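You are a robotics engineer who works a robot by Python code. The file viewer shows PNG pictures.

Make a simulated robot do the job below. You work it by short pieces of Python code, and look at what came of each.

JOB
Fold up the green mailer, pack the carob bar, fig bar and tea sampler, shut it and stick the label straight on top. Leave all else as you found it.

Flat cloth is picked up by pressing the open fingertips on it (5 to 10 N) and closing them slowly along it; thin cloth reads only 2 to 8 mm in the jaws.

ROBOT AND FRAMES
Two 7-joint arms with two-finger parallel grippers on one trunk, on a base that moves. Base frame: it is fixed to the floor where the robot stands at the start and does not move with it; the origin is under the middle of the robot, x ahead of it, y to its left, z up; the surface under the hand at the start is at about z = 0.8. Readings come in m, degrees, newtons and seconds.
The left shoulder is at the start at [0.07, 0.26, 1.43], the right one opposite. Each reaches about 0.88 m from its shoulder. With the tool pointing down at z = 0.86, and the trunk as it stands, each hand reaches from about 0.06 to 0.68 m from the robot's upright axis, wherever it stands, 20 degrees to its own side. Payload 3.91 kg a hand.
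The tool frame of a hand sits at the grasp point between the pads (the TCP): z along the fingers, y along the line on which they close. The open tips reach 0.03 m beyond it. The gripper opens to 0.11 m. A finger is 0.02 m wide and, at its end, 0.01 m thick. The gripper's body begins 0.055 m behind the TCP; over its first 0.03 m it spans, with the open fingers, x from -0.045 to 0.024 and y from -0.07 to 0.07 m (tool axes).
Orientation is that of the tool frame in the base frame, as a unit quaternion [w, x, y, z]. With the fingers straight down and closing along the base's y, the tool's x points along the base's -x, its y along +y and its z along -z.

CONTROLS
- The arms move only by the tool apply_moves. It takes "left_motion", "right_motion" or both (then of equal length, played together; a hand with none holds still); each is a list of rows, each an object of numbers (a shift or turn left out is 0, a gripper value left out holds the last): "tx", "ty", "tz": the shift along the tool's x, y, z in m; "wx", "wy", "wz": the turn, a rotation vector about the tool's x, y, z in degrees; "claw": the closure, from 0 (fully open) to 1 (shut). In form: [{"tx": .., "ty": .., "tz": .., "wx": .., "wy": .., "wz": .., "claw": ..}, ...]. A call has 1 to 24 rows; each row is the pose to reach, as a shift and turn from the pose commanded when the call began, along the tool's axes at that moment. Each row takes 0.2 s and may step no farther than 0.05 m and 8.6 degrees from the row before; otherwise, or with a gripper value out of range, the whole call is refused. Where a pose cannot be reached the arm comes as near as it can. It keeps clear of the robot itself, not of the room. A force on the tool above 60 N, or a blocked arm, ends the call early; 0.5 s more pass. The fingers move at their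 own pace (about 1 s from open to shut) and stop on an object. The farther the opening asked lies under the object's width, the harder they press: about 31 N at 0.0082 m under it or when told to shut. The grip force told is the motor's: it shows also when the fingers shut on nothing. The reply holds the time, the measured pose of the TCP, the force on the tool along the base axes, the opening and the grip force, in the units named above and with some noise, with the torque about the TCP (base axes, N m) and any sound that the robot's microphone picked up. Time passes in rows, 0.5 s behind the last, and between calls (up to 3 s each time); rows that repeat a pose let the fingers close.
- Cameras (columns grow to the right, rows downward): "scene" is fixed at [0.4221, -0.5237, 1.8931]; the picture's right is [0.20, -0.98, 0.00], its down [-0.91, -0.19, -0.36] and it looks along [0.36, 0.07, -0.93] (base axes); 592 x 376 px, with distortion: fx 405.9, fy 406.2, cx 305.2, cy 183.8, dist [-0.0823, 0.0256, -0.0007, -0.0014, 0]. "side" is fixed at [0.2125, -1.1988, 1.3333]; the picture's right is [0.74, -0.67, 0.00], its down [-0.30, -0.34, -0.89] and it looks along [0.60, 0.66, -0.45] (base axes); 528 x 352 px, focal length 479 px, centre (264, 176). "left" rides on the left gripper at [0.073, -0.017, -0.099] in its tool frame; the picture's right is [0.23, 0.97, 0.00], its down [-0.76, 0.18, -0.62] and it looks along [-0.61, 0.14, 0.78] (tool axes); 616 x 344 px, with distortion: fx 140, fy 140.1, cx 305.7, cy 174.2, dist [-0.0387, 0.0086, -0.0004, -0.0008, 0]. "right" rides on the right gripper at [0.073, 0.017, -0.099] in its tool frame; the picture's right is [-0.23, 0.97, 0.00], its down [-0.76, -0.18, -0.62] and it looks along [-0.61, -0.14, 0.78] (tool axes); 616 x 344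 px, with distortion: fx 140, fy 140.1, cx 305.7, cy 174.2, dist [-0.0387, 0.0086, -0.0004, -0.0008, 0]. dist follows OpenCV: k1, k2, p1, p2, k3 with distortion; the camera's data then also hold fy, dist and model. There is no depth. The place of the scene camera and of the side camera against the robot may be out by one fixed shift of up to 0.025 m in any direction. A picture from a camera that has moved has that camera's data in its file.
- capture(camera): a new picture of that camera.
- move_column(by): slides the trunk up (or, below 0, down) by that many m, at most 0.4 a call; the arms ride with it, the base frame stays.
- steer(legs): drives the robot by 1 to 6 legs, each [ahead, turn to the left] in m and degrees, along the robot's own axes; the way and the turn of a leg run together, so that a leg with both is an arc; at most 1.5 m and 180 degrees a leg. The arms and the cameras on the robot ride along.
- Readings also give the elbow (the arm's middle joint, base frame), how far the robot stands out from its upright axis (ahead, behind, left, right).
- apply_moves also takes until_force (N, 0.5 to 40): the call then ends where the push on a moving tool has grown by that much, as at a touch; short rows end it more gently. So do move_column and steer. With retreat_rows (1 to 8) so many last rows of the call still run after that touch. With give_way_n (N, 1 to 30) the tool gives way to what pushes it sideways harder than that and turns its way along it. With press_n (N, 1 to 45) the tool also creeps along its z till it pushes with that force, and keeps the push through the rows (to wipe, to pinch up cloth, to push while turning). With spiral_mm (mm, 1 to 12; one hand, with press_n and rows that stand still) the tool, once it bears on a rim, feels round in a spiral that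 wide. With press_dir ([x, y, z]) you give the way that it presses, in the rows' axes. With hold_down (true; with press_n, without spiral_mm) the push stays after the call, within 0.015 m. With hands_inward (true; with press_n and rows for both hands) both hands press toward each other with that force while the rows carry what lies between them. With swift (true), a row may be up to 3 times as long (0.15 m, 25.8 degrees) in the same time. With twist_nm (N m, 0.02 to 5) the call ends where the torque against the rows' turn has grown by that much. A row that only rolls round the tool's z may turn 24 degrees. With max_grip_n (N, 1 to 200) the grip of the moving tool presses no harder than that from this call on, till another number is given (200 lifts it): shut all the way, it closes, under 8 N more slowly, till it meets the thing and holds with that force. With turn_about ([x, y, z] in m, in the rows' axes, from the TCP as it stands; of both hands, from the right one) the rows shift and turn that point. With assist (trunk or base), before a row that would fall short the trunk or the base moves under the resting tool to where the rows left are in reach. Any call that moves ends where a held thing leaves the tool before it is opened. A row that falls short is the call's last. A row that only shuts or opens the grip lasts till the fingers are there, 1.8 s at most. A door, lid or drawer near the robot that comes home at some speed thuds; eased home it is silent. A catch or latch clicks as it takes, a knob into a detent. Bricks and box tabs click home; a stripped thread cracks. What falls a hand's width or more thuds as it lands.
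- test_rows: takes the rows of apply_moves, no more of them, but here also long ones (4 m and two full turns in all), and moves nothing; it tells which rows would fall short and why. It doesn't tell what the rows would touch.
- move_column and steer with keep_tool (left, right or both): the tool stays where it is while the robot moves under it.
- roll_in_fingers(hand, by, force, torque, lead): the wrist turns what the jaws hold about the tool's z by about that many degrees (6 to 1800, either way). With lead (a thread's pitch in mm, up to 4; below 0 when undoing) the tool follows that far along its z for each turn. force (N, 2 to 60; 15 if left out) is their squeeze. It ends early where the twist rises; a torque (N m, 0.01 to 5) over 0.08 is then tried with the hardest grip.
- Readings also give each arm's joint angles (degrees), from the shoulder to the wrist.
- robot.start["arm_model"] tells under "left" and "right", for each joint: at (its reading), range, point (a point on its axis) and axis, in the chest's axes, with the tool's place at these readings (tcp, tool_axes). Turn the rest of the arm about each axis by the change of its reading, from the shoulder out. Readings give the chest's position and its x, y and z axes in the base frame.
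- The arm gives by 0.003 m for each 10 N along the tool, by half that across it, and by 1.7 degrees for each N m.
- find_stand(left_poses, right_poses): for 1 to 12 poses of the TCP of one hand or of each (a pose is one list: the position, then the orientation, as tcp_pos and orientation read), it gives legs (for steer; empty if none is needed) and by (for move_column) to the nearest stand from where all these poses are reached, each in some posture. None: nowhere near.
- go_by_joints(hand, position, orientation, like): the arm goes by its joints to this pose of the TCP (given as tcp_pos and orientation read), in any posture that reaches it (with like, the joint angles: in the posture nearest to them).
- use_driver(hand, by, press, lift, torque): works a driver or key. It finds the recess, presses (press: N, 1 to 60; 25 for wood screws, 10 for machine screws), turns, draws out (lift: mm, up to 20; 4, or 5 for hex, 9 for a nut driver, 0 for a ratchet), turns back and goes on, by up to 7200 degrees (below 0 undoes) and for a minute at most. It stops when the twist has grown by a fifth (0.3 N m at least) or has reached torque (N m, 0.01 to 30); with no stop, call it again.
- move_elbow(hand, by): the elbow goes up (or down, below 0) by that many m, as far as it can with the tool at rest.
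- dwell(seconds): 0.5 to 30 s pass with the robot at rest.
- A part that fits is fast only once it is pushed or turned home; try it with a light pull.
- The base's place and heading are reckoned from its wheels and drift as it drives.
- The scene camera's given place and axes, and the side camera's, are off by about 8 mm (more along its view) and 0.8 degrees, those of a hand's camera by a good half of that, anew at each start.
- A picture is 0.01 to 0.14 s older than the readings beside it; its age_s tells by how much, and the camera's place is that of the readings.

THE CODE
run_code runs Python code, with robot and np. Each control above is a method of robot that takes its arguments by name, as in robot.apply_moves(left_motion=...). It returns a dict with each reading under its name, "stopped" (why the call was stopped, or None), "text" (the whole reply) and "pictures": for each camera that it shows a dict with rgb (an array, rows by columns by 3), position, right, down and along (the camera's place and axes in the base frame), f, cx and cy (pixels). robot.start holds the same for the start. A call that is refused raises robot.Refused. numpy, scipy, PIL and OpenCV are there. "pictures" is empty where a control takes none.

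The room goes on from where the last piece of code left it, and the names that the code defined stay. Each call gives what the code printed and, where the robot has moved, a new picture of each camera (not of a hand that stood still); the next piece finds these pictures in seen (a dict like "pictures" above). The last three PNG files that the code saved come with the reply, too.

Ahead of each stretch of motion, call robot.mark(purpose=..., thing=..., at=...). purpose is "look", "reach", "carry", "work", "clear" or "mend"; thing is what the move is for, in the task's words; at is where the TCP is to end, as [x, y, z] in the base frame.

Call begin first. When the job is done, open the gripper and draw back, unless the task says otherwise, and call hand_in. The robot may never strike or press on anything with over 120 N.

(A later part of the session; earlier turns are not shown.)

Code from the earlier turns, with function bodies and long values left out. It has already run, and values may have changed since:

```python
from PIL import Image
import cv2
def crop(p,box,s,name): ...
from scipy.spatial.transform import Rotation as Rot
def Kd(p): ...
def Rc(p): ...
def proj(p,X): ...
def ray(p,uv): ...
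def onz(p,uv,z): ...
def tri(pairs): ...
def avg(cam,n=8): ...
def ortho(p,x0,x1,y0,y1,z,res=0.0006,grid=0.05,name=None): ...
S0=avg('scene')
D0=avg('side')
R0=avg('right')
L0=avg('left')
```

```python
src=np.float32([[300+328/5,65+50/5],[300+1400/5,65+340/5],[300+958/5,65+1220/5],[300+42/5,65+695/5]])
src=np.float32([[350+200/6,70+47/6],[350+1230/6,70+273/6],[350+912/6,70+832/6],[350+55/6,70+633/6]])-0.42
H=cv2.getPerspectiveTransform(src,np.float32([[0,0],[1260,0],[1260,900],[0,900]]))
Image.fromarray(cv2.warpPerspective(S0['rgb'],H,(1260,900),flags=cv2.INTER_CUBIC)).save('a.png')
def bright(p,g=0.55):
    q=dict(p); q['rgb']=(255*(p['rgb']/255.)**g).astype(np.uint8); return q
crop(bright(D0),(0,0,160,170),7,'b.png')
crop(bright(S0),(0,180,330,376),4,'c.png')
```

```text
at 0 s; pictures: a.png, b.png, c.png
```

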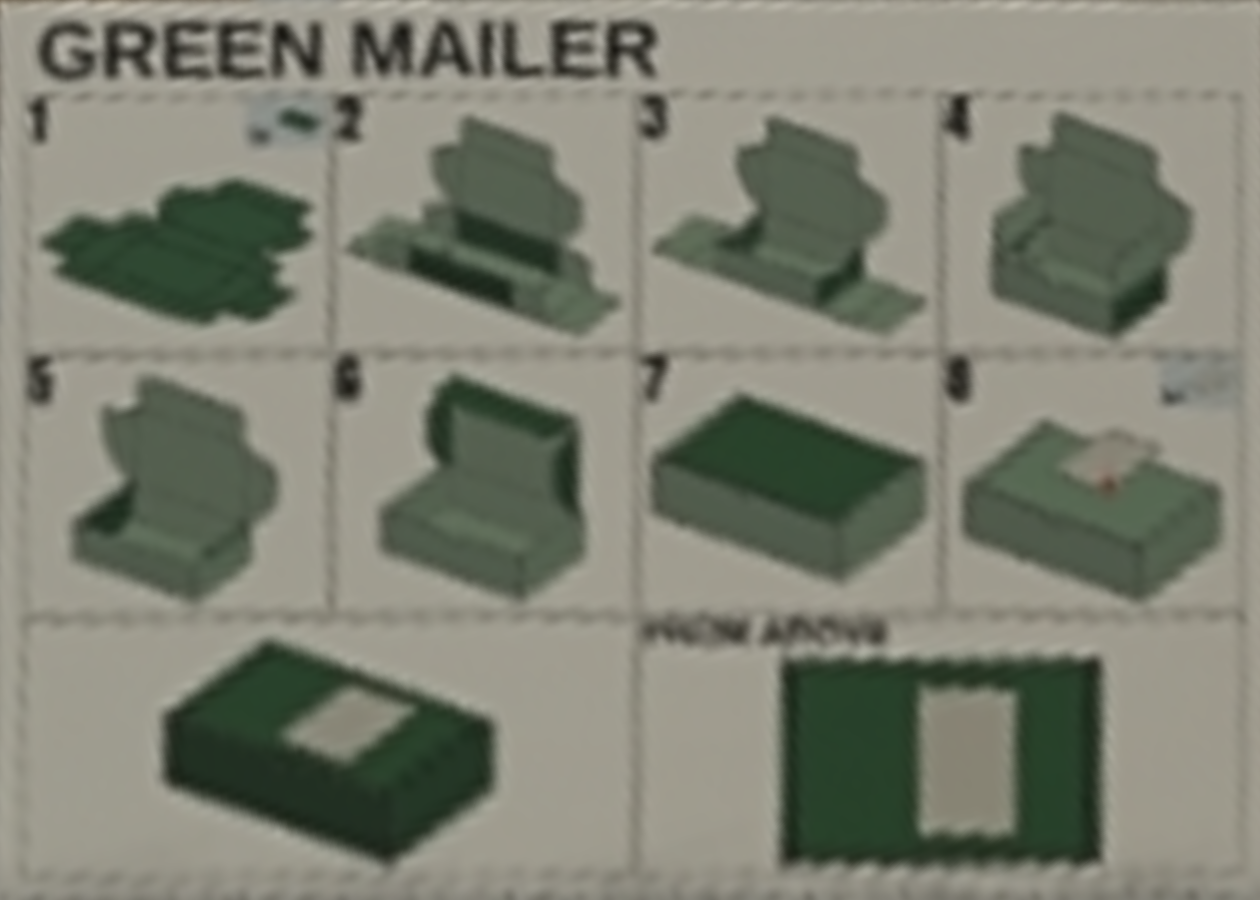

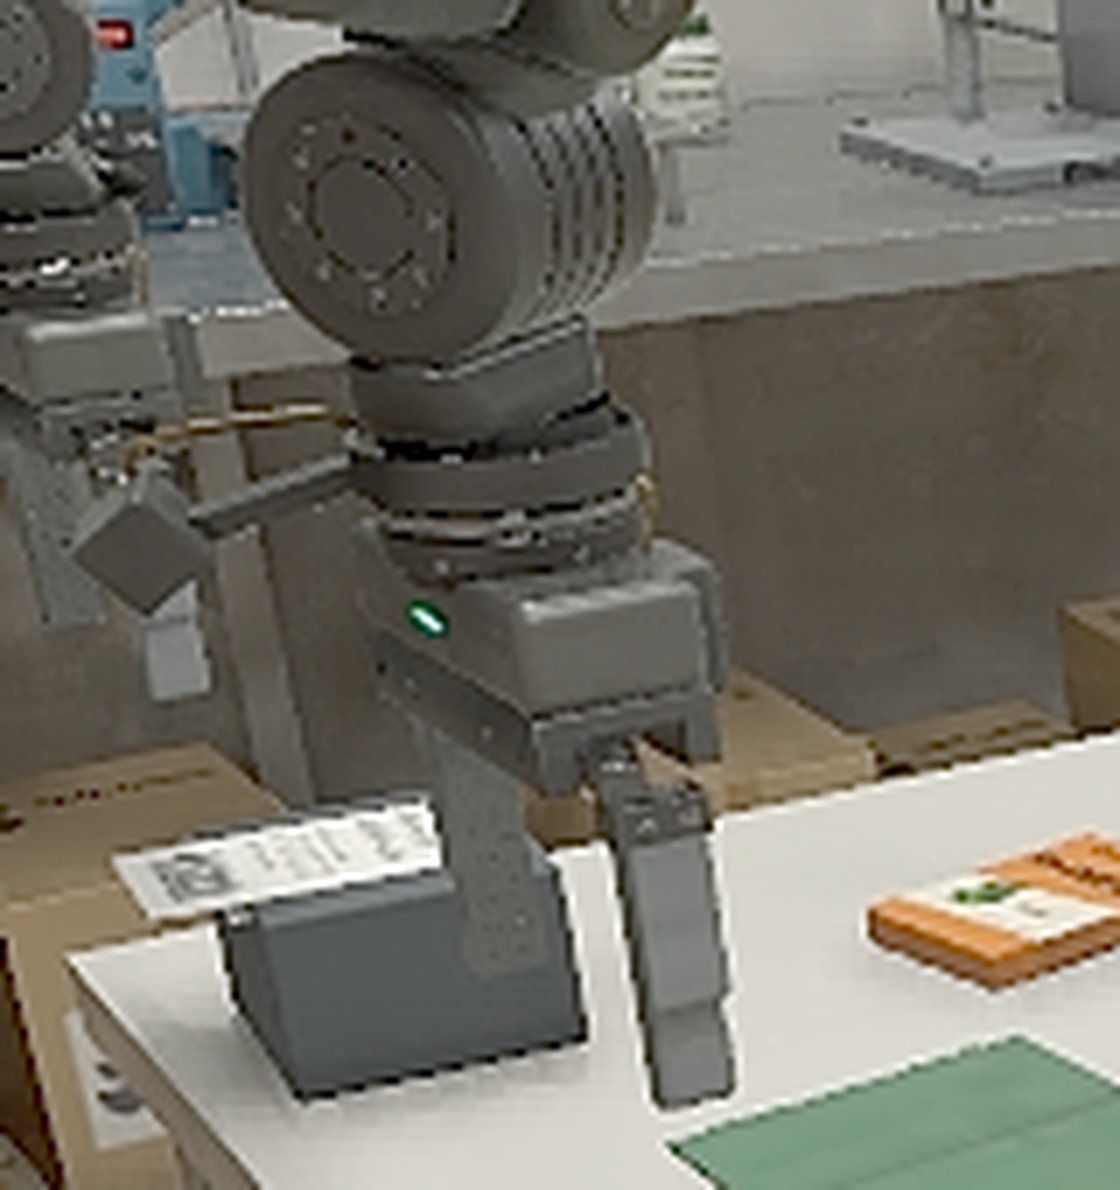

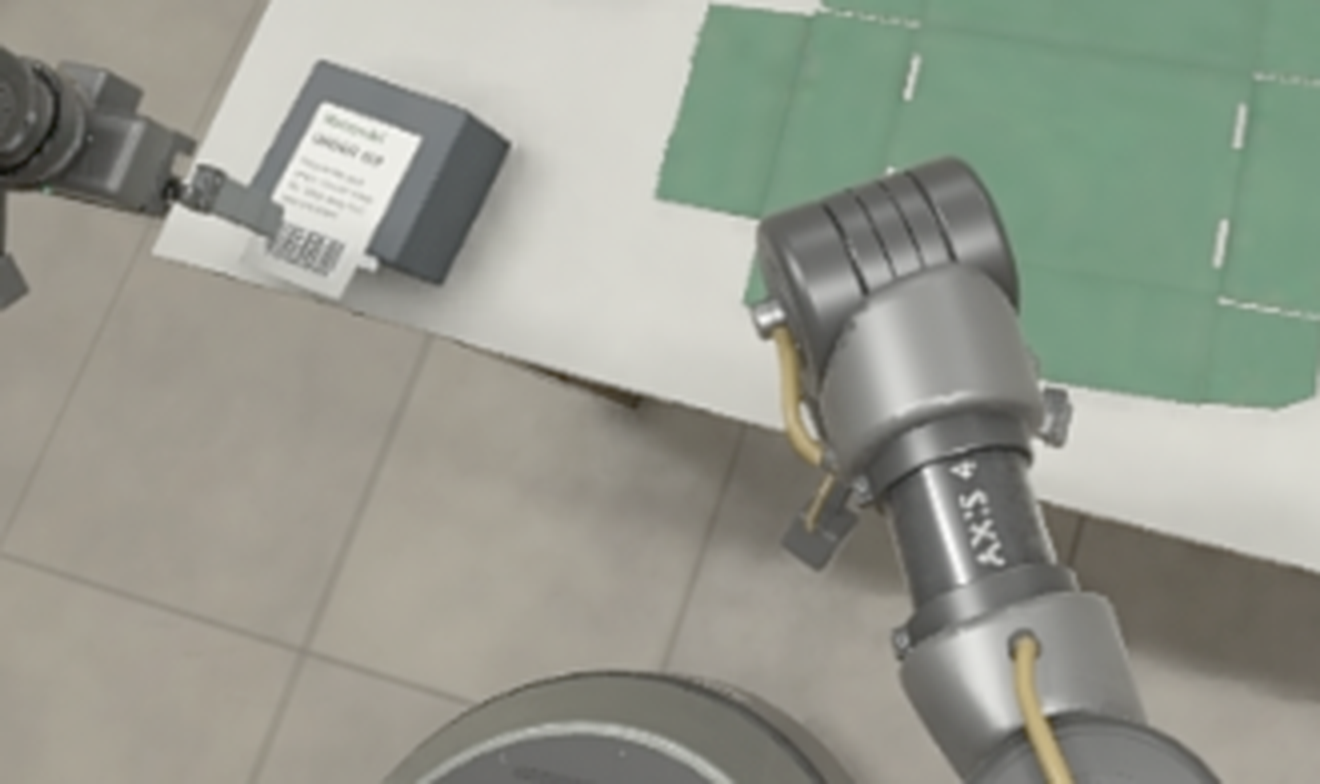

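```python
def frameT(x,y,z,deg):
    T=np.eye(4);T[:3,:3]=Rot.from_euler('z',deg,degrees=True).as_matrix();T[:3,3]=[x,y,z];return T
def ap(T,X): return np.asarray(X,float)@T[:3,:3].T+T[:3,3]
def orthoB(p,T,u0,u1,v0,v1,z=0,res=0.0005,grid=0.02,name=None,g=1.0):
    us=np.arange(u1,u0,-res); vs=np.arange(v1,v0,-res)
    U,V=np.meshgrid(us,vs,indexing='ij')
    uv=proj(p,ap(T,np.stack([U,V,np.full_like(U,z)],-1))).astype(np.float32)
    im=cv2.remap(bright(p,g)['rgb'],uv[...,0],uv[...,1],cv2.INTER_CUBIC)
    if grid:
        for x in np.arange(np.ceil(u0/grid)*grid,u1,grid):
            r=int(round((u1-x)/res)); cv2.putText(im,'%d'%round(x*1000),(2,r+4),0,0.4,(255,0,0),1)
            for y in np.arange(np.ceil(v0/grid)*grid,v1,grid):
                c=int(round((v1-y)/res)); cv2.drawMarker(im,(c,r),(255,0,0),cv2.MARKER_CROSS,3,1)
        for y in np.arange(np.ceil(v0/grid)*grid,v1,grid):
            c=int(round((v1-y)/res)); cv2.putText(im,'%d'%round(y*1000),(c-14,12),0,0.35,(255,0,0),1)
    if name: Image.fromarray(im).save(name)
    return im
orthoB(S0,frameT(0.717,-0.351,0.8,2.35),-0.2,0.4,-0.3,0.3,name='a.png');
orthoB(D0,frameT(0.723,-0.349,0.8,1.2),-0.2,0.4,-0.3,0.3,name='b.png');
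```

```text
at 0 s; pictures: a.png, b.png
```

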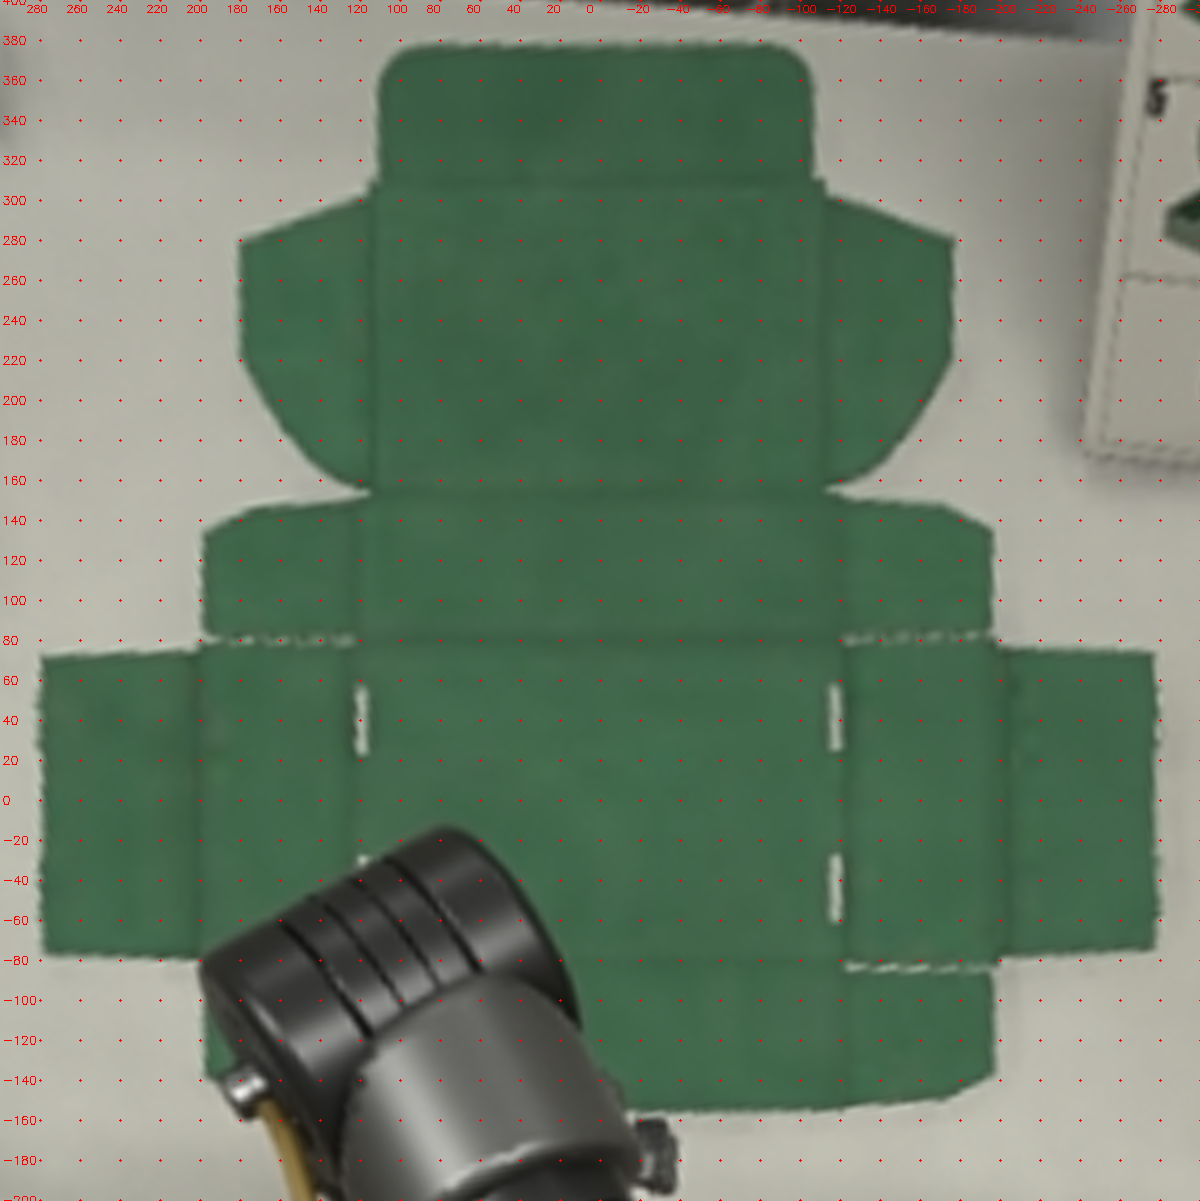

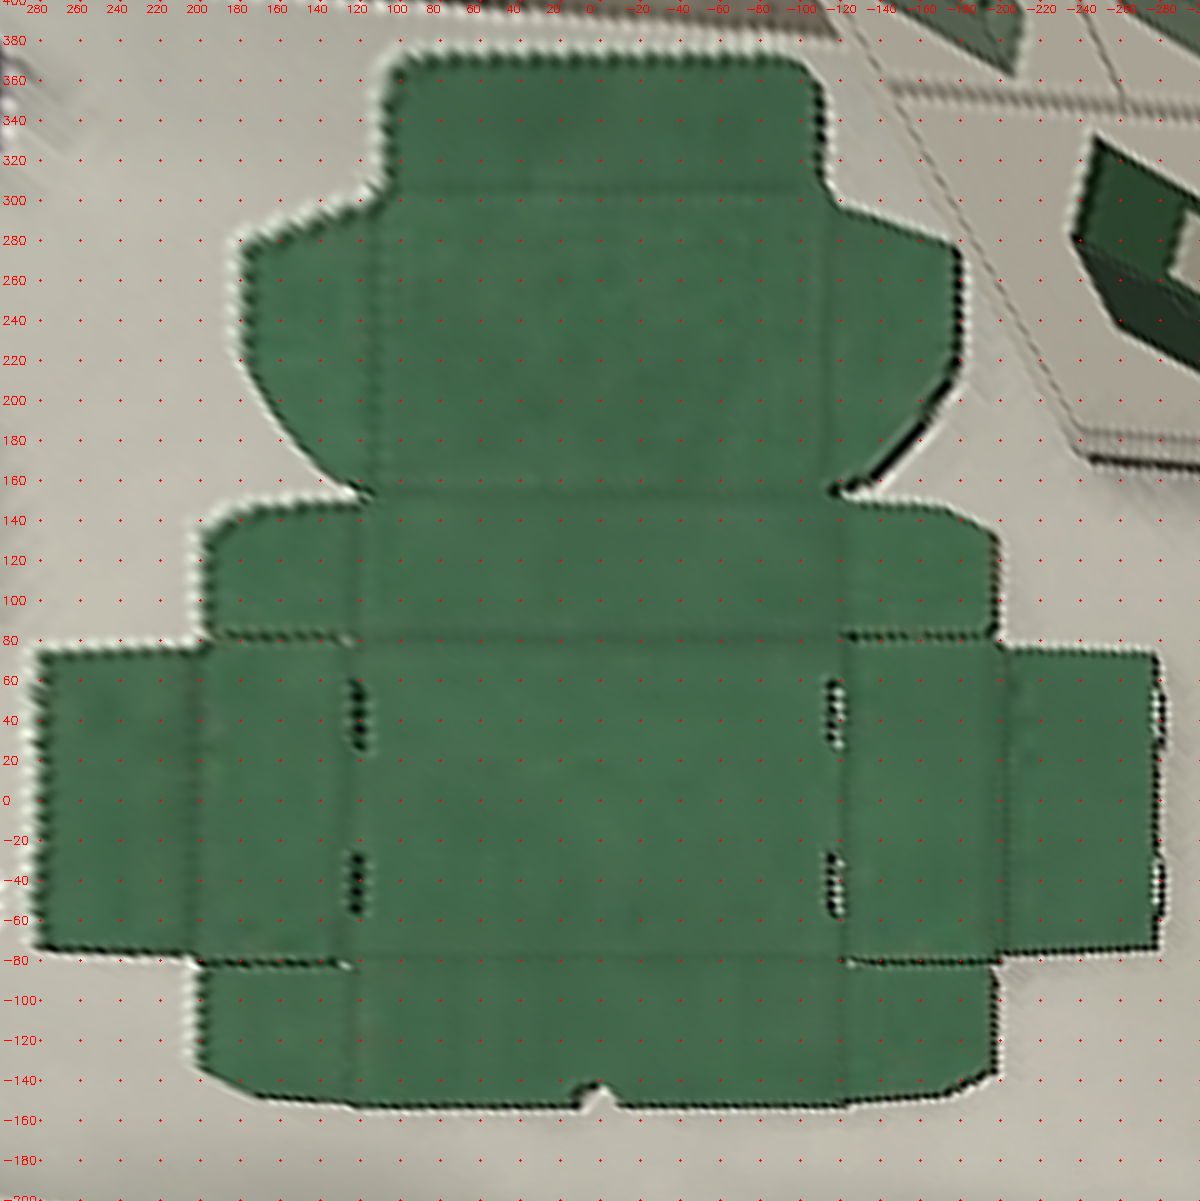

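```python
from scipy.optimize import least_squares
AM=robot.start['arm_model']
def fk(h,q):
    m=AM[h]; R=np.eye(3); t=np.zeros(3); pts=[]
    for i in range(7):
        a=np.array(m['axis'][i]);a=a/np.linalg.norm(a);p=np.array(m['point'][i])
        pts.append(R@p+t)
        Ri=Rot.from_rotvec(a*np.radians(q[i]-m['at'][i])).as_matrix()
        t=R@(p-Ri@p)+t; R=R@Ri
    return R@np.array(m['tcp'])+t, R@np.array(m['tool_axes']).T, np.array(pts)
def ik(h,p,Rm,chest,q0=None,tries=1,w=0.002):
    lo,hi=np.array(AM[h]['range']).T; best=None
    pc=(np.array(p)-chest[:3,3])@chest[:3,:3]; Rl=chest[:3,:3].T@Rm
    for k in range(tries):
        qs=np.clip(np.array(q0 if (q0 is not None and k==0) else lo+(hi-lo)*np.random.uniform(.15,.85,7),float),lo+1,hi-1)
        def f(q):
            a,b,_=fk(h,q)
            return np.r_[(a-pc)*1000,np.degrees(Rot.from_matrix(b.T@Rl).as_rotvec())*3,w*(q-qs)]
        s=least_squares(f,qs,bounds=(lo+0.5,hi-0.5),max_nfev=60)
        e=np.linalg.norm(s.fun[:6]); mar=np.min(np.minimum(s.x-lo,hi-s.x))
        sc=max(e,1)*100-mar
        if best is None or sc<best[0]: best=(sc,s.x,e,mar)
    return best[1:]
def RT(z,x):
    z=np.array(z,float);z/=np.linalg.norm(z);x=np.array(x,float);x=x-z*(x@z);x/=np.linalg.norm(x)
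    return np.stack([x,np.cross(z,x),z],1)
def quat(Rm):
    q=Rot.from_matrix(Rm).as_quat();return [float(q[3]),float(q[0]),float(q[1]),float(q[2])]
def qR(q): return Rot.from_quat([q[1],q[2],q[3],q[0]]).as_matrix()
np.set_printoptions(precision=4,suppress=True,linewidth=160)
tests={'fig':('left',[1.055,0.03,0.825],RT([0.6,0.1,-0.8],[-1,0,0])),
'fig2':('left',[1.065,0.03,0.83],RT([0.3,0,-1],[0,1,0])),
'tea':('left',[0.85,0.03,0.83],RT([0,0,-1],[-1,0,0])),
'carob':('right',[0.78,-0.91,0.83],RT([0,0,-1],[0,-1,0])),
'label':('left',[0.515,0.09,0.88],RT([1,0,0],[0,1,0])),
'label2':('left',[0.515,0.09,0.88],RT([1,0,0],[0,-1,0])),
'front':('right',[0.615,-0.40,0.83],RT([0,0,-1],[0,-1,0])),
'hold':('left',[0.72,-0.27,0.83],RT([0,-.3,-1],[0,1,0])),
'ear':('right',[0.84,-0.5,0.83],RT([0,0,-1],[-1,0,0])),
'side':('right',[0.72,-0.58,0.83],RT([0,0,-1],[-1,0,0])),
'tuck':('right',[0.80,-0.36,1.08],RT([0.3,0,-1],[0,-1,0]))}
for cz in (1.43,1.30):
  ch=frameT(0.23,-0.365,cz,0)
  for k,(h,p,Rm) in tests.items():
    q,e,m=ik(h,p,Rm,ch,tries=5); print(cz,k,q.round(0),round(e,1),round(m))
```

```text
1.43 fig [ 49.   8.   9.  10.   0. -16. -14.] 100.4 8
1.43 fig2 [  52.    8.   11.   10.    0.  -29. -104.] 124.4 8
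1.43 tea [ 48.  10.   9.  10.   0. -58. -14.] 6.3 8
1.43 carob [  45.   23.   21.   10.    0.  -59. -121.] 1.6 8
1.43 label [-31.  12.  21.  75. -16.  45. -80.] 0.0 35
1.43 label2 [-31.  13.  19.  75. -14.  45. 101.] 0.0 35
1.43 front [ 10.  -3. -30.  77. -46. -87. -14.] 0.0 20
1.43 hold [ 50.  16. -88.  62. -51. -15.  34.] 0.0 33
1.43 ear [ 45.  -9. -10.  17.  -2. -63.  15.] 0.0 14
1.43 side [ 21.   7.  -9.  65. -59. -79.  65.] 0.0 25
1.43 tuck [ 83.  -2. -98.  76. -77. -21.  76.] 0.0 7
1.3 fig [ 57.   9.   7.  10.   0. -27. -13.] 34.1 8
1.3 fig2 [  61.    9.    9.   10.    0.  -43. -103.] 69.6 8
1.3 tea [ 38.  10.  16.  55. -29. -95.  10.] 0.0 20
1.3 carob [  75.   45. -113.   49.  -57.   13.   10.] 0.0 27
1.3 label [-45.  14.  23. 107.  -8.  27. -68.] 0.0 21
1.3 label2 [-11. -10.  83. 100. -83.  10.  90.] 0.0 1
1.3 front [  68.    5. -104.   97.  -77.  -24.   93.] 0.0 7
1.3 hold [ 60.  23. -85.  86. -66. -18.  55.] 0.0 18
1.3 ear [ 35.  -8. -12.  62.   6. -98.   8.] 0.0 15
1.3 side [  14.    1.  -10.   96.    9. -111.    1.] 0.0 4
1.3 tuck [ 103.   -2. -103.   84.  -76.   -2.   86.] 0.0 8
at 0 s; pictures: none, as the robot has not moved
```

```python
LOG=[]
def show(r,keys=('tcp_pos','orientation','contact_force','torque','opening','finger_force','joint angles')):
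    print('stopped:',r['stopped'],'| clock',r.get('clock'),'| base',r.get('robot x, y, heading'),'chest',r.get('chest position'))
    for h in ('left','right'):
        print(' ',h,*[np.array(r[h+'_'+k]) for k in keys if h+'_'+k in r])
ST=robot.start
VIEWS=[dict(st=ST,left=L0,right=R0,scene=S0,side=D0,odo=0)]
robot.mark(purpose='reach',thing='green mailer',at=[0.78,-0.71,0.997])
r=robot.steer(legs=[[0.06,-63],[0.352,0],[0.06,65]])
print(r['text']); ST=r
VIEWS.append(dict(st=r,left=avg('left',4),right=avg('right',4),scene=avg('scene',4),side=avg('side',4),odo=1))
```

```text
clock: 8.2
left_tcp_pos: [0.7835, -0.2193, 0.9807]
left_orientation: [0.0, -0.022, 1.0, 0.0]
left_contact_force: [-0.4, 0.0, -0.3]
left_torque: [0.02, 0.0, 0.0]
left_opening: 0.11
left_finger_force: 0.0
left_joint angles: [23.8, -7.0, -12.2, 84.5, -4.2, -109.2, 18.0]
left_elbow: [0.4852, -0.1529, 1.0967]
right_tcp_pos: [0.7786, -0.7112, 0.9968]
right_orientation: [-0.001, -0.022, 1.0, 0.0]
right_contact_force: [-0.5, -0.5, -0.3]
right_torque: [0.01, -0.02, -0.01]
right_opening: 0.1098
right_finger_force: 0.0
right_joint angles: [63.7, 44.2, -78.4, 84.4, -80.8, -17.7, 126.8]
right_elbow: [0.6039, -0.8603, 1.3046]
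trunk travel left (down, up): [-0.94, 0.0]
robot x, y, heading: [0.2484, -0.3721, 2.5]
stands out: [0.59, 0.284, 0.323, 0.578]
chest position: [0.2478, -0.3709, 1.4306]
chest axes: [[0.9991, 0.0432, -0.0002], [-0.0432, 0.9991, 0.0003], [0.0002, -0.0003, 1.0]]
at 8 s; pictures: scene, right, left, side
```

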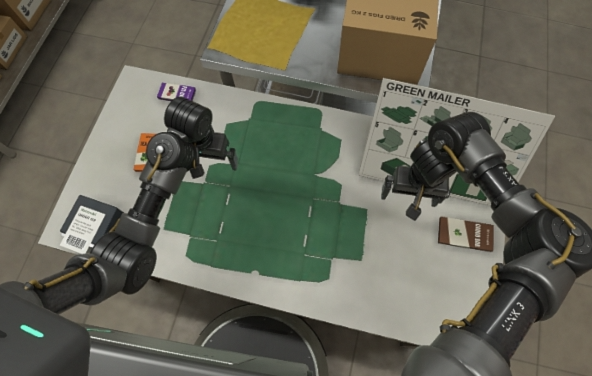

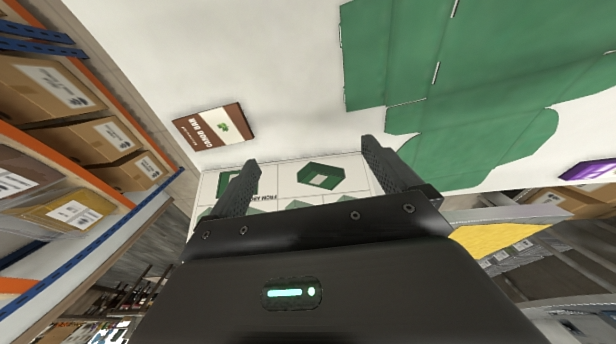

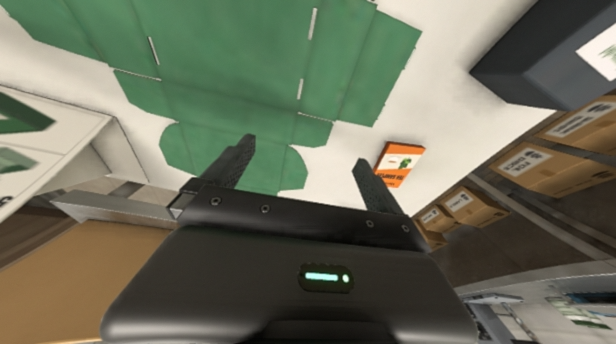

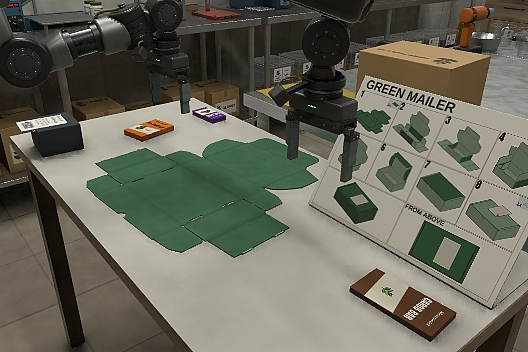

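```python
from scipy.ndimage import map_coordinates
DIM=dict(a=80,b=123.5,hf=153.5,ev=197,e1=151,e2=147,ev2=172,e3=135,sv=199,iv=278,i0=76,i1=73.5,lb=154,lf=309,lv=113,wv=178,w1=301,w2=280,w3=222,tu=377,tv=108)
def outline(D):
    g=lambda k:D[k]
    segs=[]
    for s in (1,-1):
        segs+=[((-g('hf'),s*20),(-g('hf'),s*115),(-1,0)),
          ((-g('e1'),s*124),(-g('e2'),s*g('ev2')),(-1,0)),
          ((-g('e2'),s*g('ev2')),(-g('e3'),s*g('ev')),(-1,s)),
          ((-g('e3'),s*g('ev')),(-88,s*g('ev')),(0,s)),
          ((g('e2'),s*g('ev2')),(g('e3'),s*g('ev')),(1,s)),
          ((g('e3'),s*g('ev')),(88,s*g('ev')),(0,s)),
          ((-g('i0'),s*206),(-g('i1'),s*g('iv')),(-1,0)),
          ((g('i0'),s*206),(g('i1'),s*g('iv')),(1,0)),
          ((-22,s*g('iv')),(22,s*g('iv')),(0,s)),
          ((g('w3'),s*g('wv')),(g('w2'),s*g('wv')),(0,s)),
          ((g('w2'),s*g('wv')),(g('w1'),s*116),(1,0)),
          ((315,s*g('tv')),(358,s*g('tv')),(0,s)),
          ((g('tu'),0),(g('tu'),s*88),(1,0))]
    P=[];Tn=[];N=[]
    for i,(A,B,n) in enumerate(segs):
        A=np.array(A,float);B=np.array(B,float);k=[8,4,2,4,2,4,6,6,4,5,5,4,7][i%13]
        t=(B-A)/np.linalg.norm(B-A); nn=np.array([t[1],-t[0]]); nn*=np.sign(nn@np.array(n))
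        for f in np.linspace(.15,.85,k): P.append(A+(B-A)*f);Tn.append(t);N.append(nn)
    z=lambda a:np.c_[np.array(a),np.zeros(len(a))]
    return z(P)/1000,z(Tn),z(N)
def camc(p,d):
    q=dict(p); R=Rc(p)
    q['position']=np.array(p['position'])+d[:3]@R
    R2=Rot.from_rotvec(d[3:6]).as_matrix()@R
    q['right'],q['down'],q['along']=R2; return q
def lum(p): return p['rgb'].astype(float)@np.array([.3,.59,.11])
def samp(img,uv): return map_coordinates(img,[uv[...,1],uv[...,0]],order=1,mode='nearest')
def findedges(p,X,Tn,N,rng=6):
    uv=proj(p,X); t=proj(p,X+Tn*0.002)-uv; t/=np.linalg.norm(t,axis=1,keepdims=True)+1e-9
    n=np.c_[t[:,1],-t[:,0]]; n*=np.sign(np.sum(n*(proj(p,X+N*0.002)-uv),1))[:,None]
    Lm=lum(p); rgb=p['rgb'].astype(float); G=rgb[...,1]-(rgb[...,0]+rgb[...,2])/2
    out=[]; H,W=Lm.shape; ss=np.arange(-rng-4,rng+4.01,0.1)
    for i in range(len(X)):
        if not(6<uv[i,0]<W-6 and 6<uv[i,1]<H-6): continue
        pts=uv[i]+ss[:,None]*n[i]
        pr=np.mean([samp(Lm,pts+k*t[i]) for k in (-1,-.5,0,.5,1)],0); gr=samp(G,pts)
        d=pr[10:]-pr[:-10]; d[:30]=0; d[-30:]=0; j=np.argmax(d)+5
        if j<35 or j>len(ss)-36: continue
        lo,hi=pr[j-35],pr[j+35]
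        if hi-lo<40 or gr[j-35]<15 or gr[j+35]>14: continue
        seg=pr[j-12:j+13]; mid=(lo+hi)/2
        k=np.where((seg[:-1]<mid)&(seg[1:]>=mid))[0]
        if len(k)==0: continue
        s=ss[j-12+k[-1]]+0.1*(mid-seg[k[-1]])/(seg[k[-1]+1]-seg[k[-1]])
        out.append((i,uv[i]+s*n[i],n[i]))
    return out
# fingertips in the hand cameras and in the fixed ones
v=VIEWS[1]
def cropm(p,box,s,pts=None,g=0.6):
    im=cv2.resize(bright(p,g)['rgb'][box[1]:box[3],box[0]:box[2]],None,fx=s,fy=s,interpolation=cv2.INTER_CUBIC)
    if pts is not None:
        for a in proj(p,pts): cv2.drawMarker(im,(int((a[0]-box[0]+.5)*s),int((a[1]-box[1]+.5)*s)),(255,0,0),cv2.MARKER_CROSS,7,1)
    return im
def TT(st,h):
    T=np.eye(4);T[:3,:3]=qR(st[h+'_orientation']);T[:3,3]=st[h+'_tcp_pos'];return T
tipc=np.array([[x,y,0.03] for x in(-.01,.01) for y in (-.055,.055,-.065,.065)])
ims=[cropm(v[h],(200,120,440,230),6,ap(TT(v['st'],h),tipc)) for h in('left','right')]
Image.fromarray(np.vstack(ims)).save('a.png')
pts=np.vstack([ap(TT(v['st'],h),tipc) for h in('left','right')])
Image.fromarray(np.hstack([cropm(v['side'],(270,100,380,190),9,pts),cropm(v['side'],(140,40,200,130),9,pts)])).save('b.png')
```

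```text
at 8 s; pictures: a.png, b.png
```

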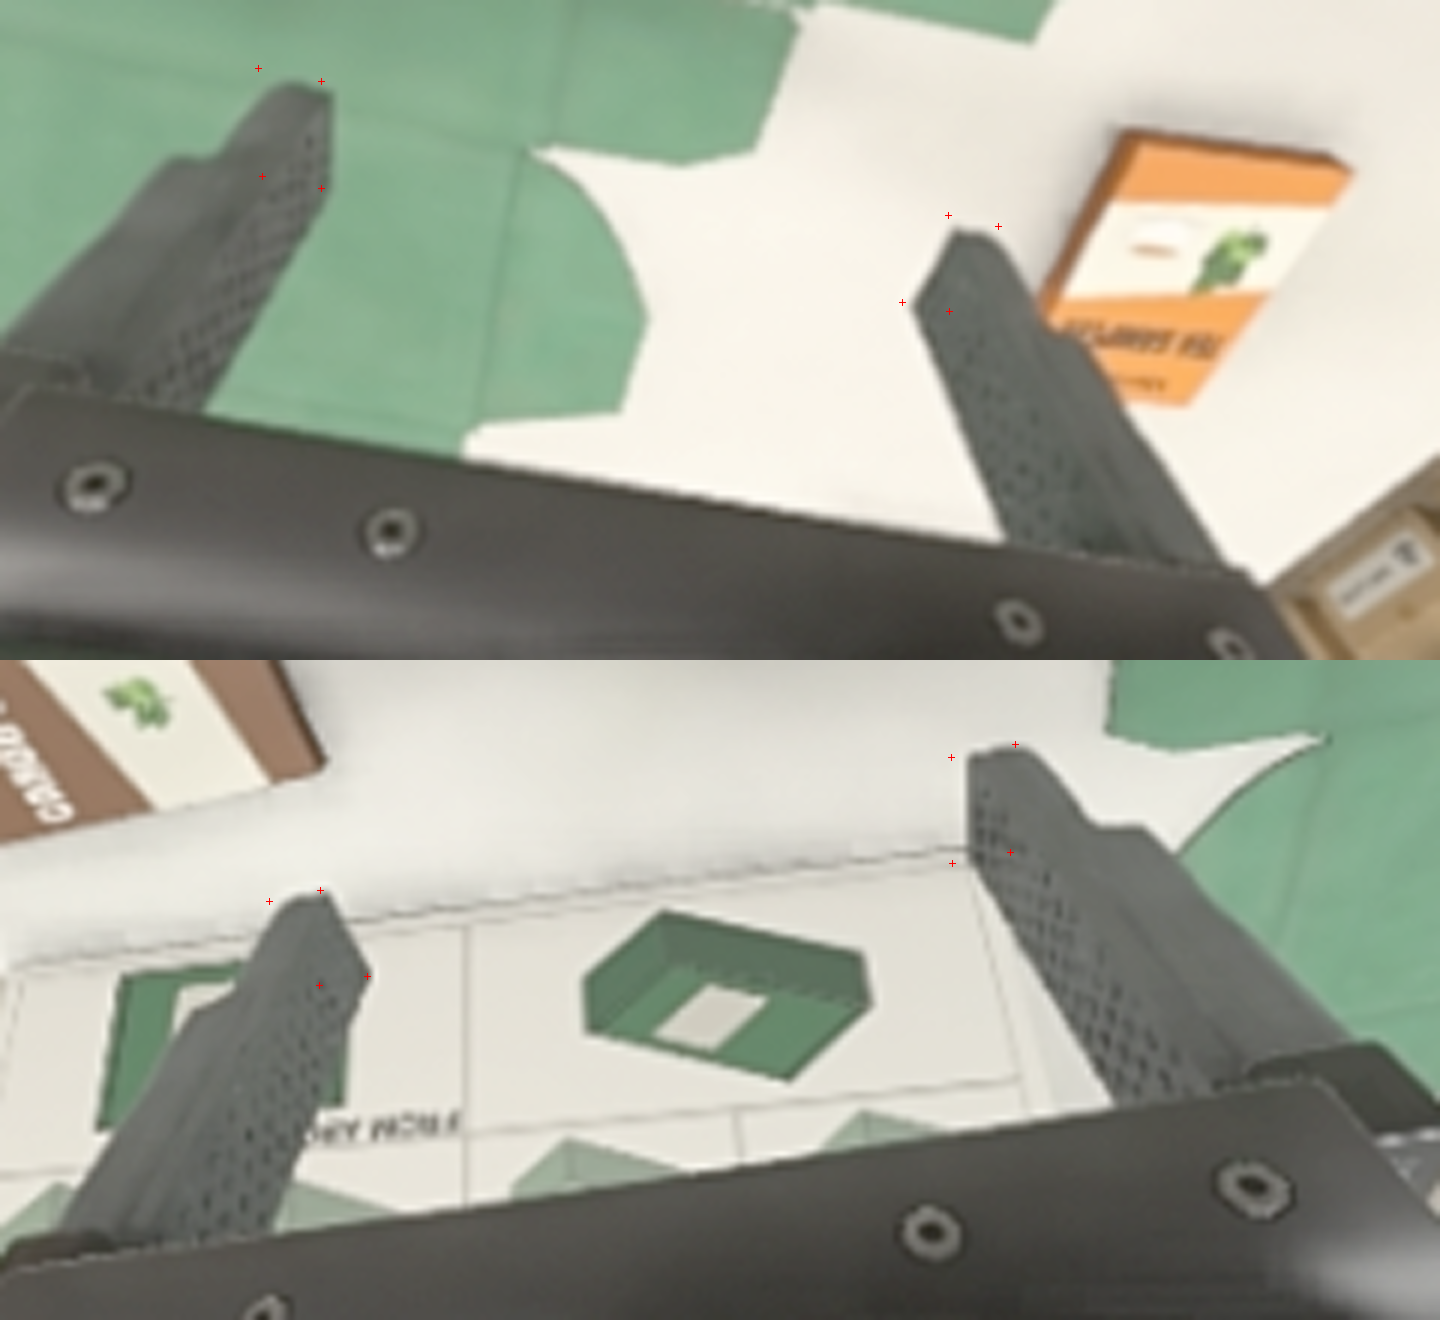

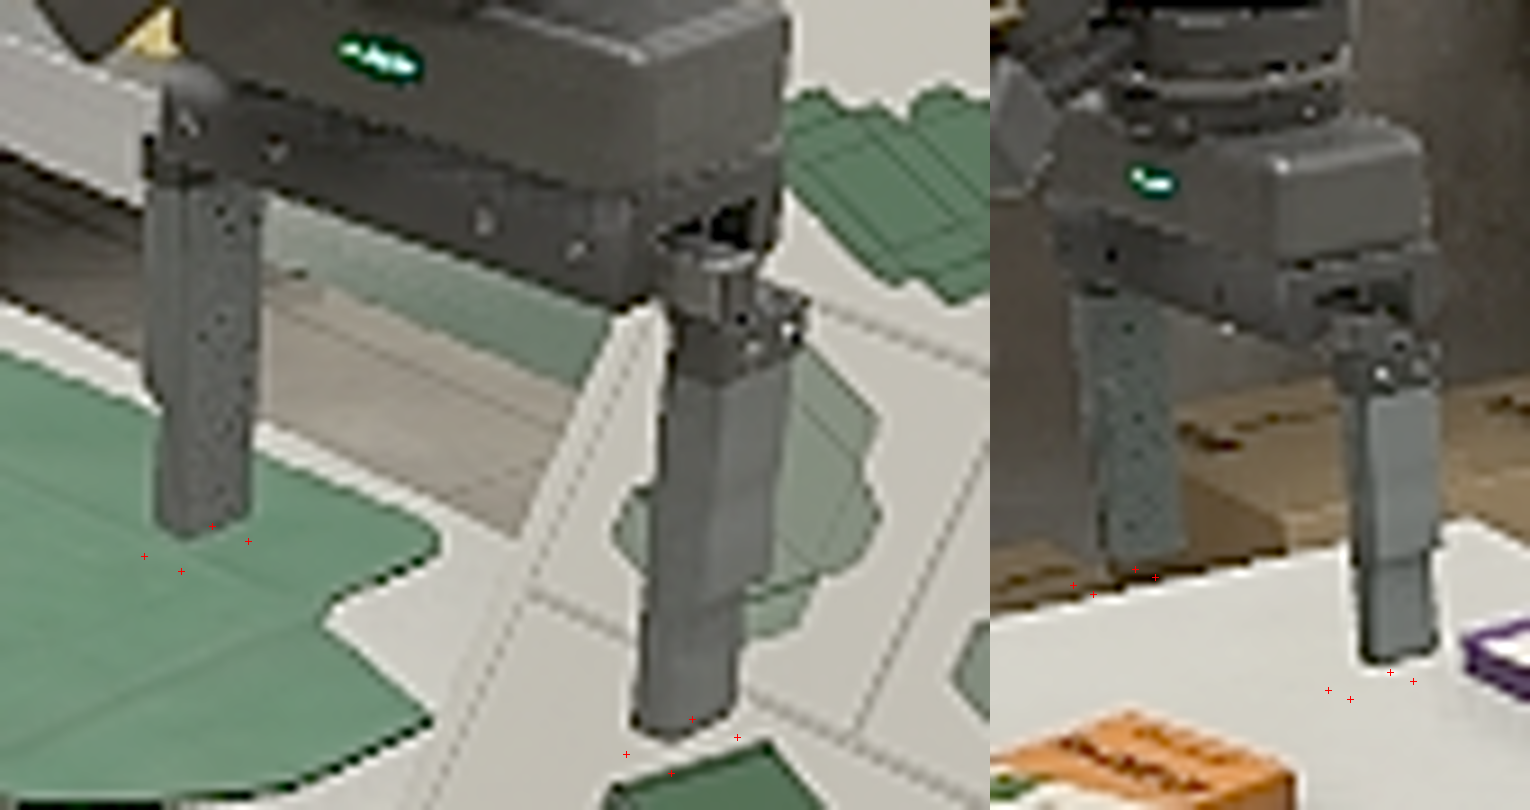

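```python
CAMS=['left','right','scene','side']
TIPOBS=[]
def addtip(vi,cam,h,X,px,org,s,w=1.0): TIPOBS.append((vi,cam,h,np.array(X,float),np.array(org)+np.array(px)/s-0.5,w))
for X,a,b in [((.01,-.055,.03),(333,93),(329,233)),((-.01,-.055,.03),(332,197),(372,315)),((.01,.055,.03),(957,229),(967,97)),((-.01,.055,.03),(913,307),(968,202))]:
    addtip(1,'left','left',X,a,(200,120),6,2); addtip(1,'right','right',X,b,(200,120),6,2)
for X,a,b in [((.01,.055,.03),(187,541),(123,573)),((-.01,.055,.03),(252,512),(194,556)),((.01,-.065,.03),(667,742),(382,667)),((-.01,-.065,.03),(738,710),(450,650))]:
    addtip(1,'side','right',X,a,(270,100),9,.7); addtip(1,'side','left',X,b,(140,40),9,.7)
DK=list(DIM.keys()); D0v=np.array([DIM[k] for k in DK],float)
def unpack(x):
    cam={c:x[6*i:6*i+6] for i,c in enumerate(CAMS)}
    TB=frameT(*x[24:28]); TO=frameT(x[28],x[29],0,x[30]); bias=dict(zip(CAMS,x[31:35])); D=dict(zip(DK,x[35:]))
    return cam,TB,TO,bias,D
def world(v,c,TO,X): return ap(TO,X) if (v['odo']==0 and c in('left','right')) else X
def bundle(x,rng,init=None,extra=None):
    cam,TB,TO,bias,D=unpack(x); X,Tn,N=outline(D); obs=[]
    for vi,v in enumerate(VIEWS):
        for c in CAMS:
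            if c not in v: continue
            T=init[c] if init else TB
            if v['odo']==0 and c in('left','right'): T=TO@T
            e=findedges(camc(v[c],cam[c]),ap(T,X),Tn@T[:3,:3].T,N@T[:3,:3].T,rng)
            if e: obs.append((vi,c,np.array([a[0] for a in e]),np.array([a[1] for a in e]),np.array([a[2] for a in e])))
    def res(x,det=False):
        cam,TB,TO,bias,D=unpack(x); X=ap(TB,outline(D)[0]); R=[]
        for vi,c,idx,uv,n in obs:
            v=VIEWS[vi]; R.append((np.sum((proj(camc(v[c],cam[c]),world(v,c,TO,X[idx]))-uv)*n,1)-bias[c])/0.6)
        if det: print([(o[0],o[1],len(r),round(float(np.median(abs(r))*0.6),2)) for o,r in zip(obs,R)])
        Rt=[(proj(camc(VIEWS[vi][c],cam[c]),ap(TT(VIEWS[vi]['st'],h),X_))-uv)*w*2 for vi,c,h,X_,uv,w in TIPOBS]
        if det: print('tips',np.array([r/t[5]/2 for r,t in zip(Rt,TIPOBS)]).round(1).tolist())
        pr=[cam[c]/np.r_[[s]*3,[np.radians(a)]*3] for c,s,a in zip(CAMS,(.003,.003,.012,.012),(.45,.45,.8,.8))]
        ex=extra(x) if extra else []
        return np.concatenate(R+Rt+pr+[x[28:31]/np.array([.02,.02,1]),x[31:35]/.5,(x[35:]-D0v)/2,ex])
    s=least_squares(res,x,loss='soft_l1',x_scale=np.r_[[.001]*27,.1,.001,.001,.1,[.1]*4,[1]*len(DK)]); res(s.x,True)
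    return s.x
x=np.r_[np.zeros(24),0.713,-0.362,0.803,2.0,0,0,0,np.zeros(4),D0v]
init=dict(scene=frameT(0.717,-0.351,0.8,2.35),side=frameT(0.723,-0.349,0.8,1.2),left=frameT(0.710,-0.356,0.803,1.8),right=frameT(0.712,-0.364,0.803,1.8))
x=bundle(x,7,init); x=bundle(x,3); x=bundle(x,2)
XC=x; cam,TB,TO,bias,D=unpack(x); print(x[24:35]); print({k:round(a,1) for k,a in D.items()})
for c in CAMS: print(c,cam[c][:3]*1000,np.degrees(cam[c][3:]))
```

```text
[(0, 'left', 43, 0.16), (0, 'right', 45, 0.11), (0, 'scene', 106, 0.06), (0, 'side', 115, 0.05), (1, 'left', 54, 0.13), (1, 'right', 37, 0.16), (1, 'scene', 117, 0.07), (1, 'side', 114, 0.05)]
tips [[0.2, -0.2], [-0.2, -0.1], [0.2, -0.0], [0.5, 0.7], [-0.1, -0.6], [0.0, -0.3], [-0.5, 0.6], [-0.2, 0.1], [-0.1, -0.6], [1.0, -1.6], [0.1, -0.5], [-0.1, -1.4], [-0.2, -0.5], [0.3, -0.2], [-0.8, -0.7], [-0.3, -0.2]]
[(0, 'left', 46, 0.14), (0, 'right', 44, 0.09), (0, 'scene', 106, 0.06), (0, 'side', 115, 0.06), (1, 'left', 55, 0.13), (1, 'right', 38, 0.15), (1, 'scene', 116, 0.07), (1, 'side', 111, 0.06)]
tips [[0.2, -0.2], [-0.2, -0.1], [0.2, -0.0], [0.5, 0.6], [-0.1, -0.6], [0.0, -0.3], [-0.5, 0.6], [-0.2, 0.1], [-0.2, -0.6], [1.0, -1.6], [0.1, -0.5], [-0.1, -1.4], [-0.3, -0.5], [0.3, -0.3], [-0.8, -0.8], [-0.4, -0.3]]
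[(0, 'left', 46, 0.13), (0, 'right', 44, 0.09), (0, 'scene', 106, 0.06), (0, 'side', 115, 0.06), (1, 'left', 55, 0.12), (1, 'right', 38, 0.15), (1, 'scene', 116, 0.07), (1, 'side', 111, 0.06)]
tips [[0.2, -0.2], [-0.2, -0.1], [0.2, -0.0], [0.5, 0.6], [-0.1, -0.6], [0.0, -0.3], [-0.5, 0.6], [-0.2, 0.1], [-0.2, -0.6], [1.0, -1.6], [0.1, -0.5], [-0.1, -1.4], [-0.3, -0.5], [0.3, -0.3], [-0.8, -0.8], [-0.3, -0.3]]
[ 0.7092 -0.3623  0.7974  2.1808  0.0049  0.0007 -0.2163  0.1336  0.0111  0.0785 -0.3483]
{'a': np.float64(80.0), 'b': np.float64(123.5), 'hf': np.float64(152.7), 'ev': np.float64(195.9), 'e1': np.float64(150.5), 'e2': np.float64(147.2), 'ev2': np.float64(170.6), 'e3': np.float64(134.3), 'sv': np.float64(199.0), 'iv': np.float64(275.3), 'i0': np.float64(76.8), 'i1': np.float64(74.0), 'lb': np.float64(154.0), 'lf': np.float64(309.0), 'lv': np.float64(113.0), 'wv': np.float64(176.8), 'w1': np.float64(300.4), 'w2': np.float64(278.4), 'w3': np.float64(222.0), 'tu': np.float64(374.7), 'tv': np.float64(108.1)}
left [-0.8773 -1.9255 -1.0011] [0.154  0.2775 0.1951]
right [-0.9638 -0.6003  1.582 ] [ 0.1028  0.3527 -0.1287]
scene [10.2187  5.9272 12.4276] [ 0.2401 -0.0023 -0.395 ]
side [ 4.282   8.445  -9.4504] [-0.0239  0.3378  0.7465]
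at 8 s; pictures: none, as the robot has not moved
```

```python
from scipy.spatial.transform import Slerp
CAM=cam; B=TB.copy()
CMD={}; CLAW={'left':0.,'right':0.}
def sync(hs=('left','right')):
    for h in hs: CMD[h]=TT(ST,h)
def mk(p,R):
    T=np.eye(4);T[:3,:3]=R;T[:3,3]=p;return T
def rot(ax,deg): return Rot.from_rotvec(np.array(ax,float)/np.linalg.norm(ax)*np.radians(deg)).as_matrix()
def BP(pt,R,tool=(0,0,0.03)):
    # pose with the tool point 'tool' at pt (box frame, m), orientation R in the box frame
    return B@mk(np.array(pt,float)-R@np.array(tool,float),R)
def inB(T,tool=(0,0,0.03)): return ap(np.linalg.inv(B)@T,tool)
def rows(h,Ts,cl=None):
    Ti=np.linalg.inv(CMD[h]); out=[]
    for i,T in enumerate(Ts):
        d=Ti@T; w=np.degrees(Rot.from_matrix(d[:3,:3]).as_rotvec())
        r=dict(tx=d[0,3],ty=d[1,3],tz=d[2,3],wx=w[0],wy=w[1],wz=w[2])
        if cl is not None and cl[i] is not None: r['claw']=float(np.clip(cl[i],0,1))
        out.append({k:float(a) for k,a in r.items()})
    return out
def dist(A,Bm): return np.linalg.norm(A[:3,3]-Bm[:3,3]),np.degrees(Rot.from_matrix(A[:3,:3].T@Bm[:3,:3]).magnitude())
def path(T0,W,step=0.04,ang=7.5,n=None,ease=0.25,rnd=0.6):
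    W=[T0]+list(W); c=[0]
    for a,b in zip(W[:-1],W[1:]):
        d,g=dist(a,b); c.append(c[-1]+max(d/step,g/ang,1e-6))
    c=np.array(c); need=int(np.ceil(c[-1]/(1-ease/2)))
    n=max(need,1) if n is None else n
    t=np.linspace(0,1,401); v=np.minimum(1,np.minimum(t,1-t)/max(ease/2,1e-6)+0.02); s=np.r_[0,np.cumsum((v[1:]+v[:-1])/2)]; s=s/s[-1]*c[-1]
    ss=np.clip(np.interp(np.arange(1,n+1)/n,t,s),0,c[-1])
    sl=Slerp(c,Rot.from_matrix([w[:3,:3] for w in W])); Pp=np.array([w[:3,3] for w in W])
    out=[]
    for x in ss:
        hw=min(rnd,x,c[-1]-x); xs=np.clip(x+np.linspace(-hw,hw,5),0,c[-1])
        out.append(mk([np.interp(xs,c,Pp[:,k]).mean() for k in range(3)],sl(xs).mean().as_matrix()))
    return out
def test(**kw):
    a={}
    for h,Ts in kw.items(): a[h+'_motion']=rows(h,Ts)
    r=robot.test_rows(**a); print(r['text']); return r
def run(left=None,right=None,lc=None,rc=None,quiet=False,**kw):
    global ST
    M={h:list(t) for h,t in(('left',left),('right',right)) if t is not None}; C={'left':lc,'right':rc}
    n=max(len(t) for t in M.values())
    for h in M:
        M[h]+= [M[h][-1]]*(n-len(M[h]))
        c=C[h]
        if c is None: C[h]=[None]*n
        elif np.isscalar(c): C[h]=[c]*n
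        else: C[h]=list(c)+[c[-1]]*(n-len(c))
    k=int(np.ceil(n/24)); m=int(np.ceil(n/k))
    for i in range(0,n,m):
        r=robot.apply_moves(**{h+'_motion':rows(h,M[h][i:i+m],C[h][i:i+m]) for h in M},**kw); ST=r; LOG.append({a:b for a,b in r.items() if a!='pictures'})
        for h in M:
            CMD[h]=M[h][i:i+m][-1]
        if r['stopped'] or 'press_n' in kw or 'give_way_n' in kw: sync(M.keys())
        if r['stopped']: break
    if not quiet: rep(r)
    return r
def rep(r):
    ex=[l for l in r['text'].split('\n') if not l.startswith(('left_','right_','trunk tr','robot x','stands','chest','clock'))]
    print('t',r['clock'],'stopped:',r['stopped'],ex)
    for h in('left','right'):
        T=TT(r,h); d,g=dist(T,CMD[h])
        print(' ',h,'tipB',(inB(T)*1000).round(1),'F_B',(np.array(r[h+'_contact_force'])@B[:3,:3]).round(1),'Tq',r[h+'_torque'],'op',r[h+'_opening'],'g',r[h+'_finger_force'],'err',((T[:3,3]-CMD[h][:3,3])@B[:3,:3]*1000).round(1),round(g,1),'q',np.round(r[h+'_joint angles']).astype(int))
def pics(cs=CAMS,n=3): return {c:camc(avg(c,n),CAM[c]) for c in cs}
def claw(op): return 1-op/0.11
robot.mark(purpose='reach',thing='green mailer',at=[0.78,-0.71,0.917])
ST=robot.move_column(by=-0.08); sync(); rep(ST)
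VIEWS.append(dict(st=ST,left=avg('left',4),right=avg('right',4),odo=1))
RH=RT([0,-np.sin(np.radians(30)),-np.cos(np.radians(30))],[-1,0,0])
HOLD=BP([-0.005,0.085,0.015],RH)
RF=RT([0,0,-1],[0,-1,0]); print('tool y in box',RF[:,1])
RF=rot([0,1,0],-2)@RF; print(RF)
FR0=BP([-0.160,-0.045,0.012],RF,(0,0.055,0.03))
test(left=path(CMD['left'],[HOLD],n=14),right=path(CMD['right'],[FR0],n=14));
```

```text
t 9.8 stopped: None []
  left tipB [ 79.6 139.6  75.9] F_B [-0.2  0.1  0.7] Tq [0.01, 0.03, 0.01] op 0.11 g 0.0 err [0. 0. 0.] 0.0 q [  24   -7  -12   85   -4 -109   18]
  right tipB [  55.2 -350.    90.7] F_B [-1.3 -0.3  0.1] Tq [0.0, 0.01, 0.0] op 0.1098 g 0.1 err [0. 0. 0.] 0.0 q [ 64  44 -79  84 -81 -18 127]
tool y in box [-1. -0. -0.]
[[ 0.     -0.9994  0.0349]
 [-1.      0.      0.    ]
 [ 0.     -0.0349 -0.9994]]
left hand would fall short: row 3, 4, 5, 6, 7, 8, 9, 10, 11, 12, 13, 14 (row 3: the arm would meet the robot's body; short by 0.007 m and 2.0 degrees; another posture of the arm reaches the last pose; with assist the robot looks for a place from which the rows are in reach)
at 10 s; pictures: scene, right, left, side
```

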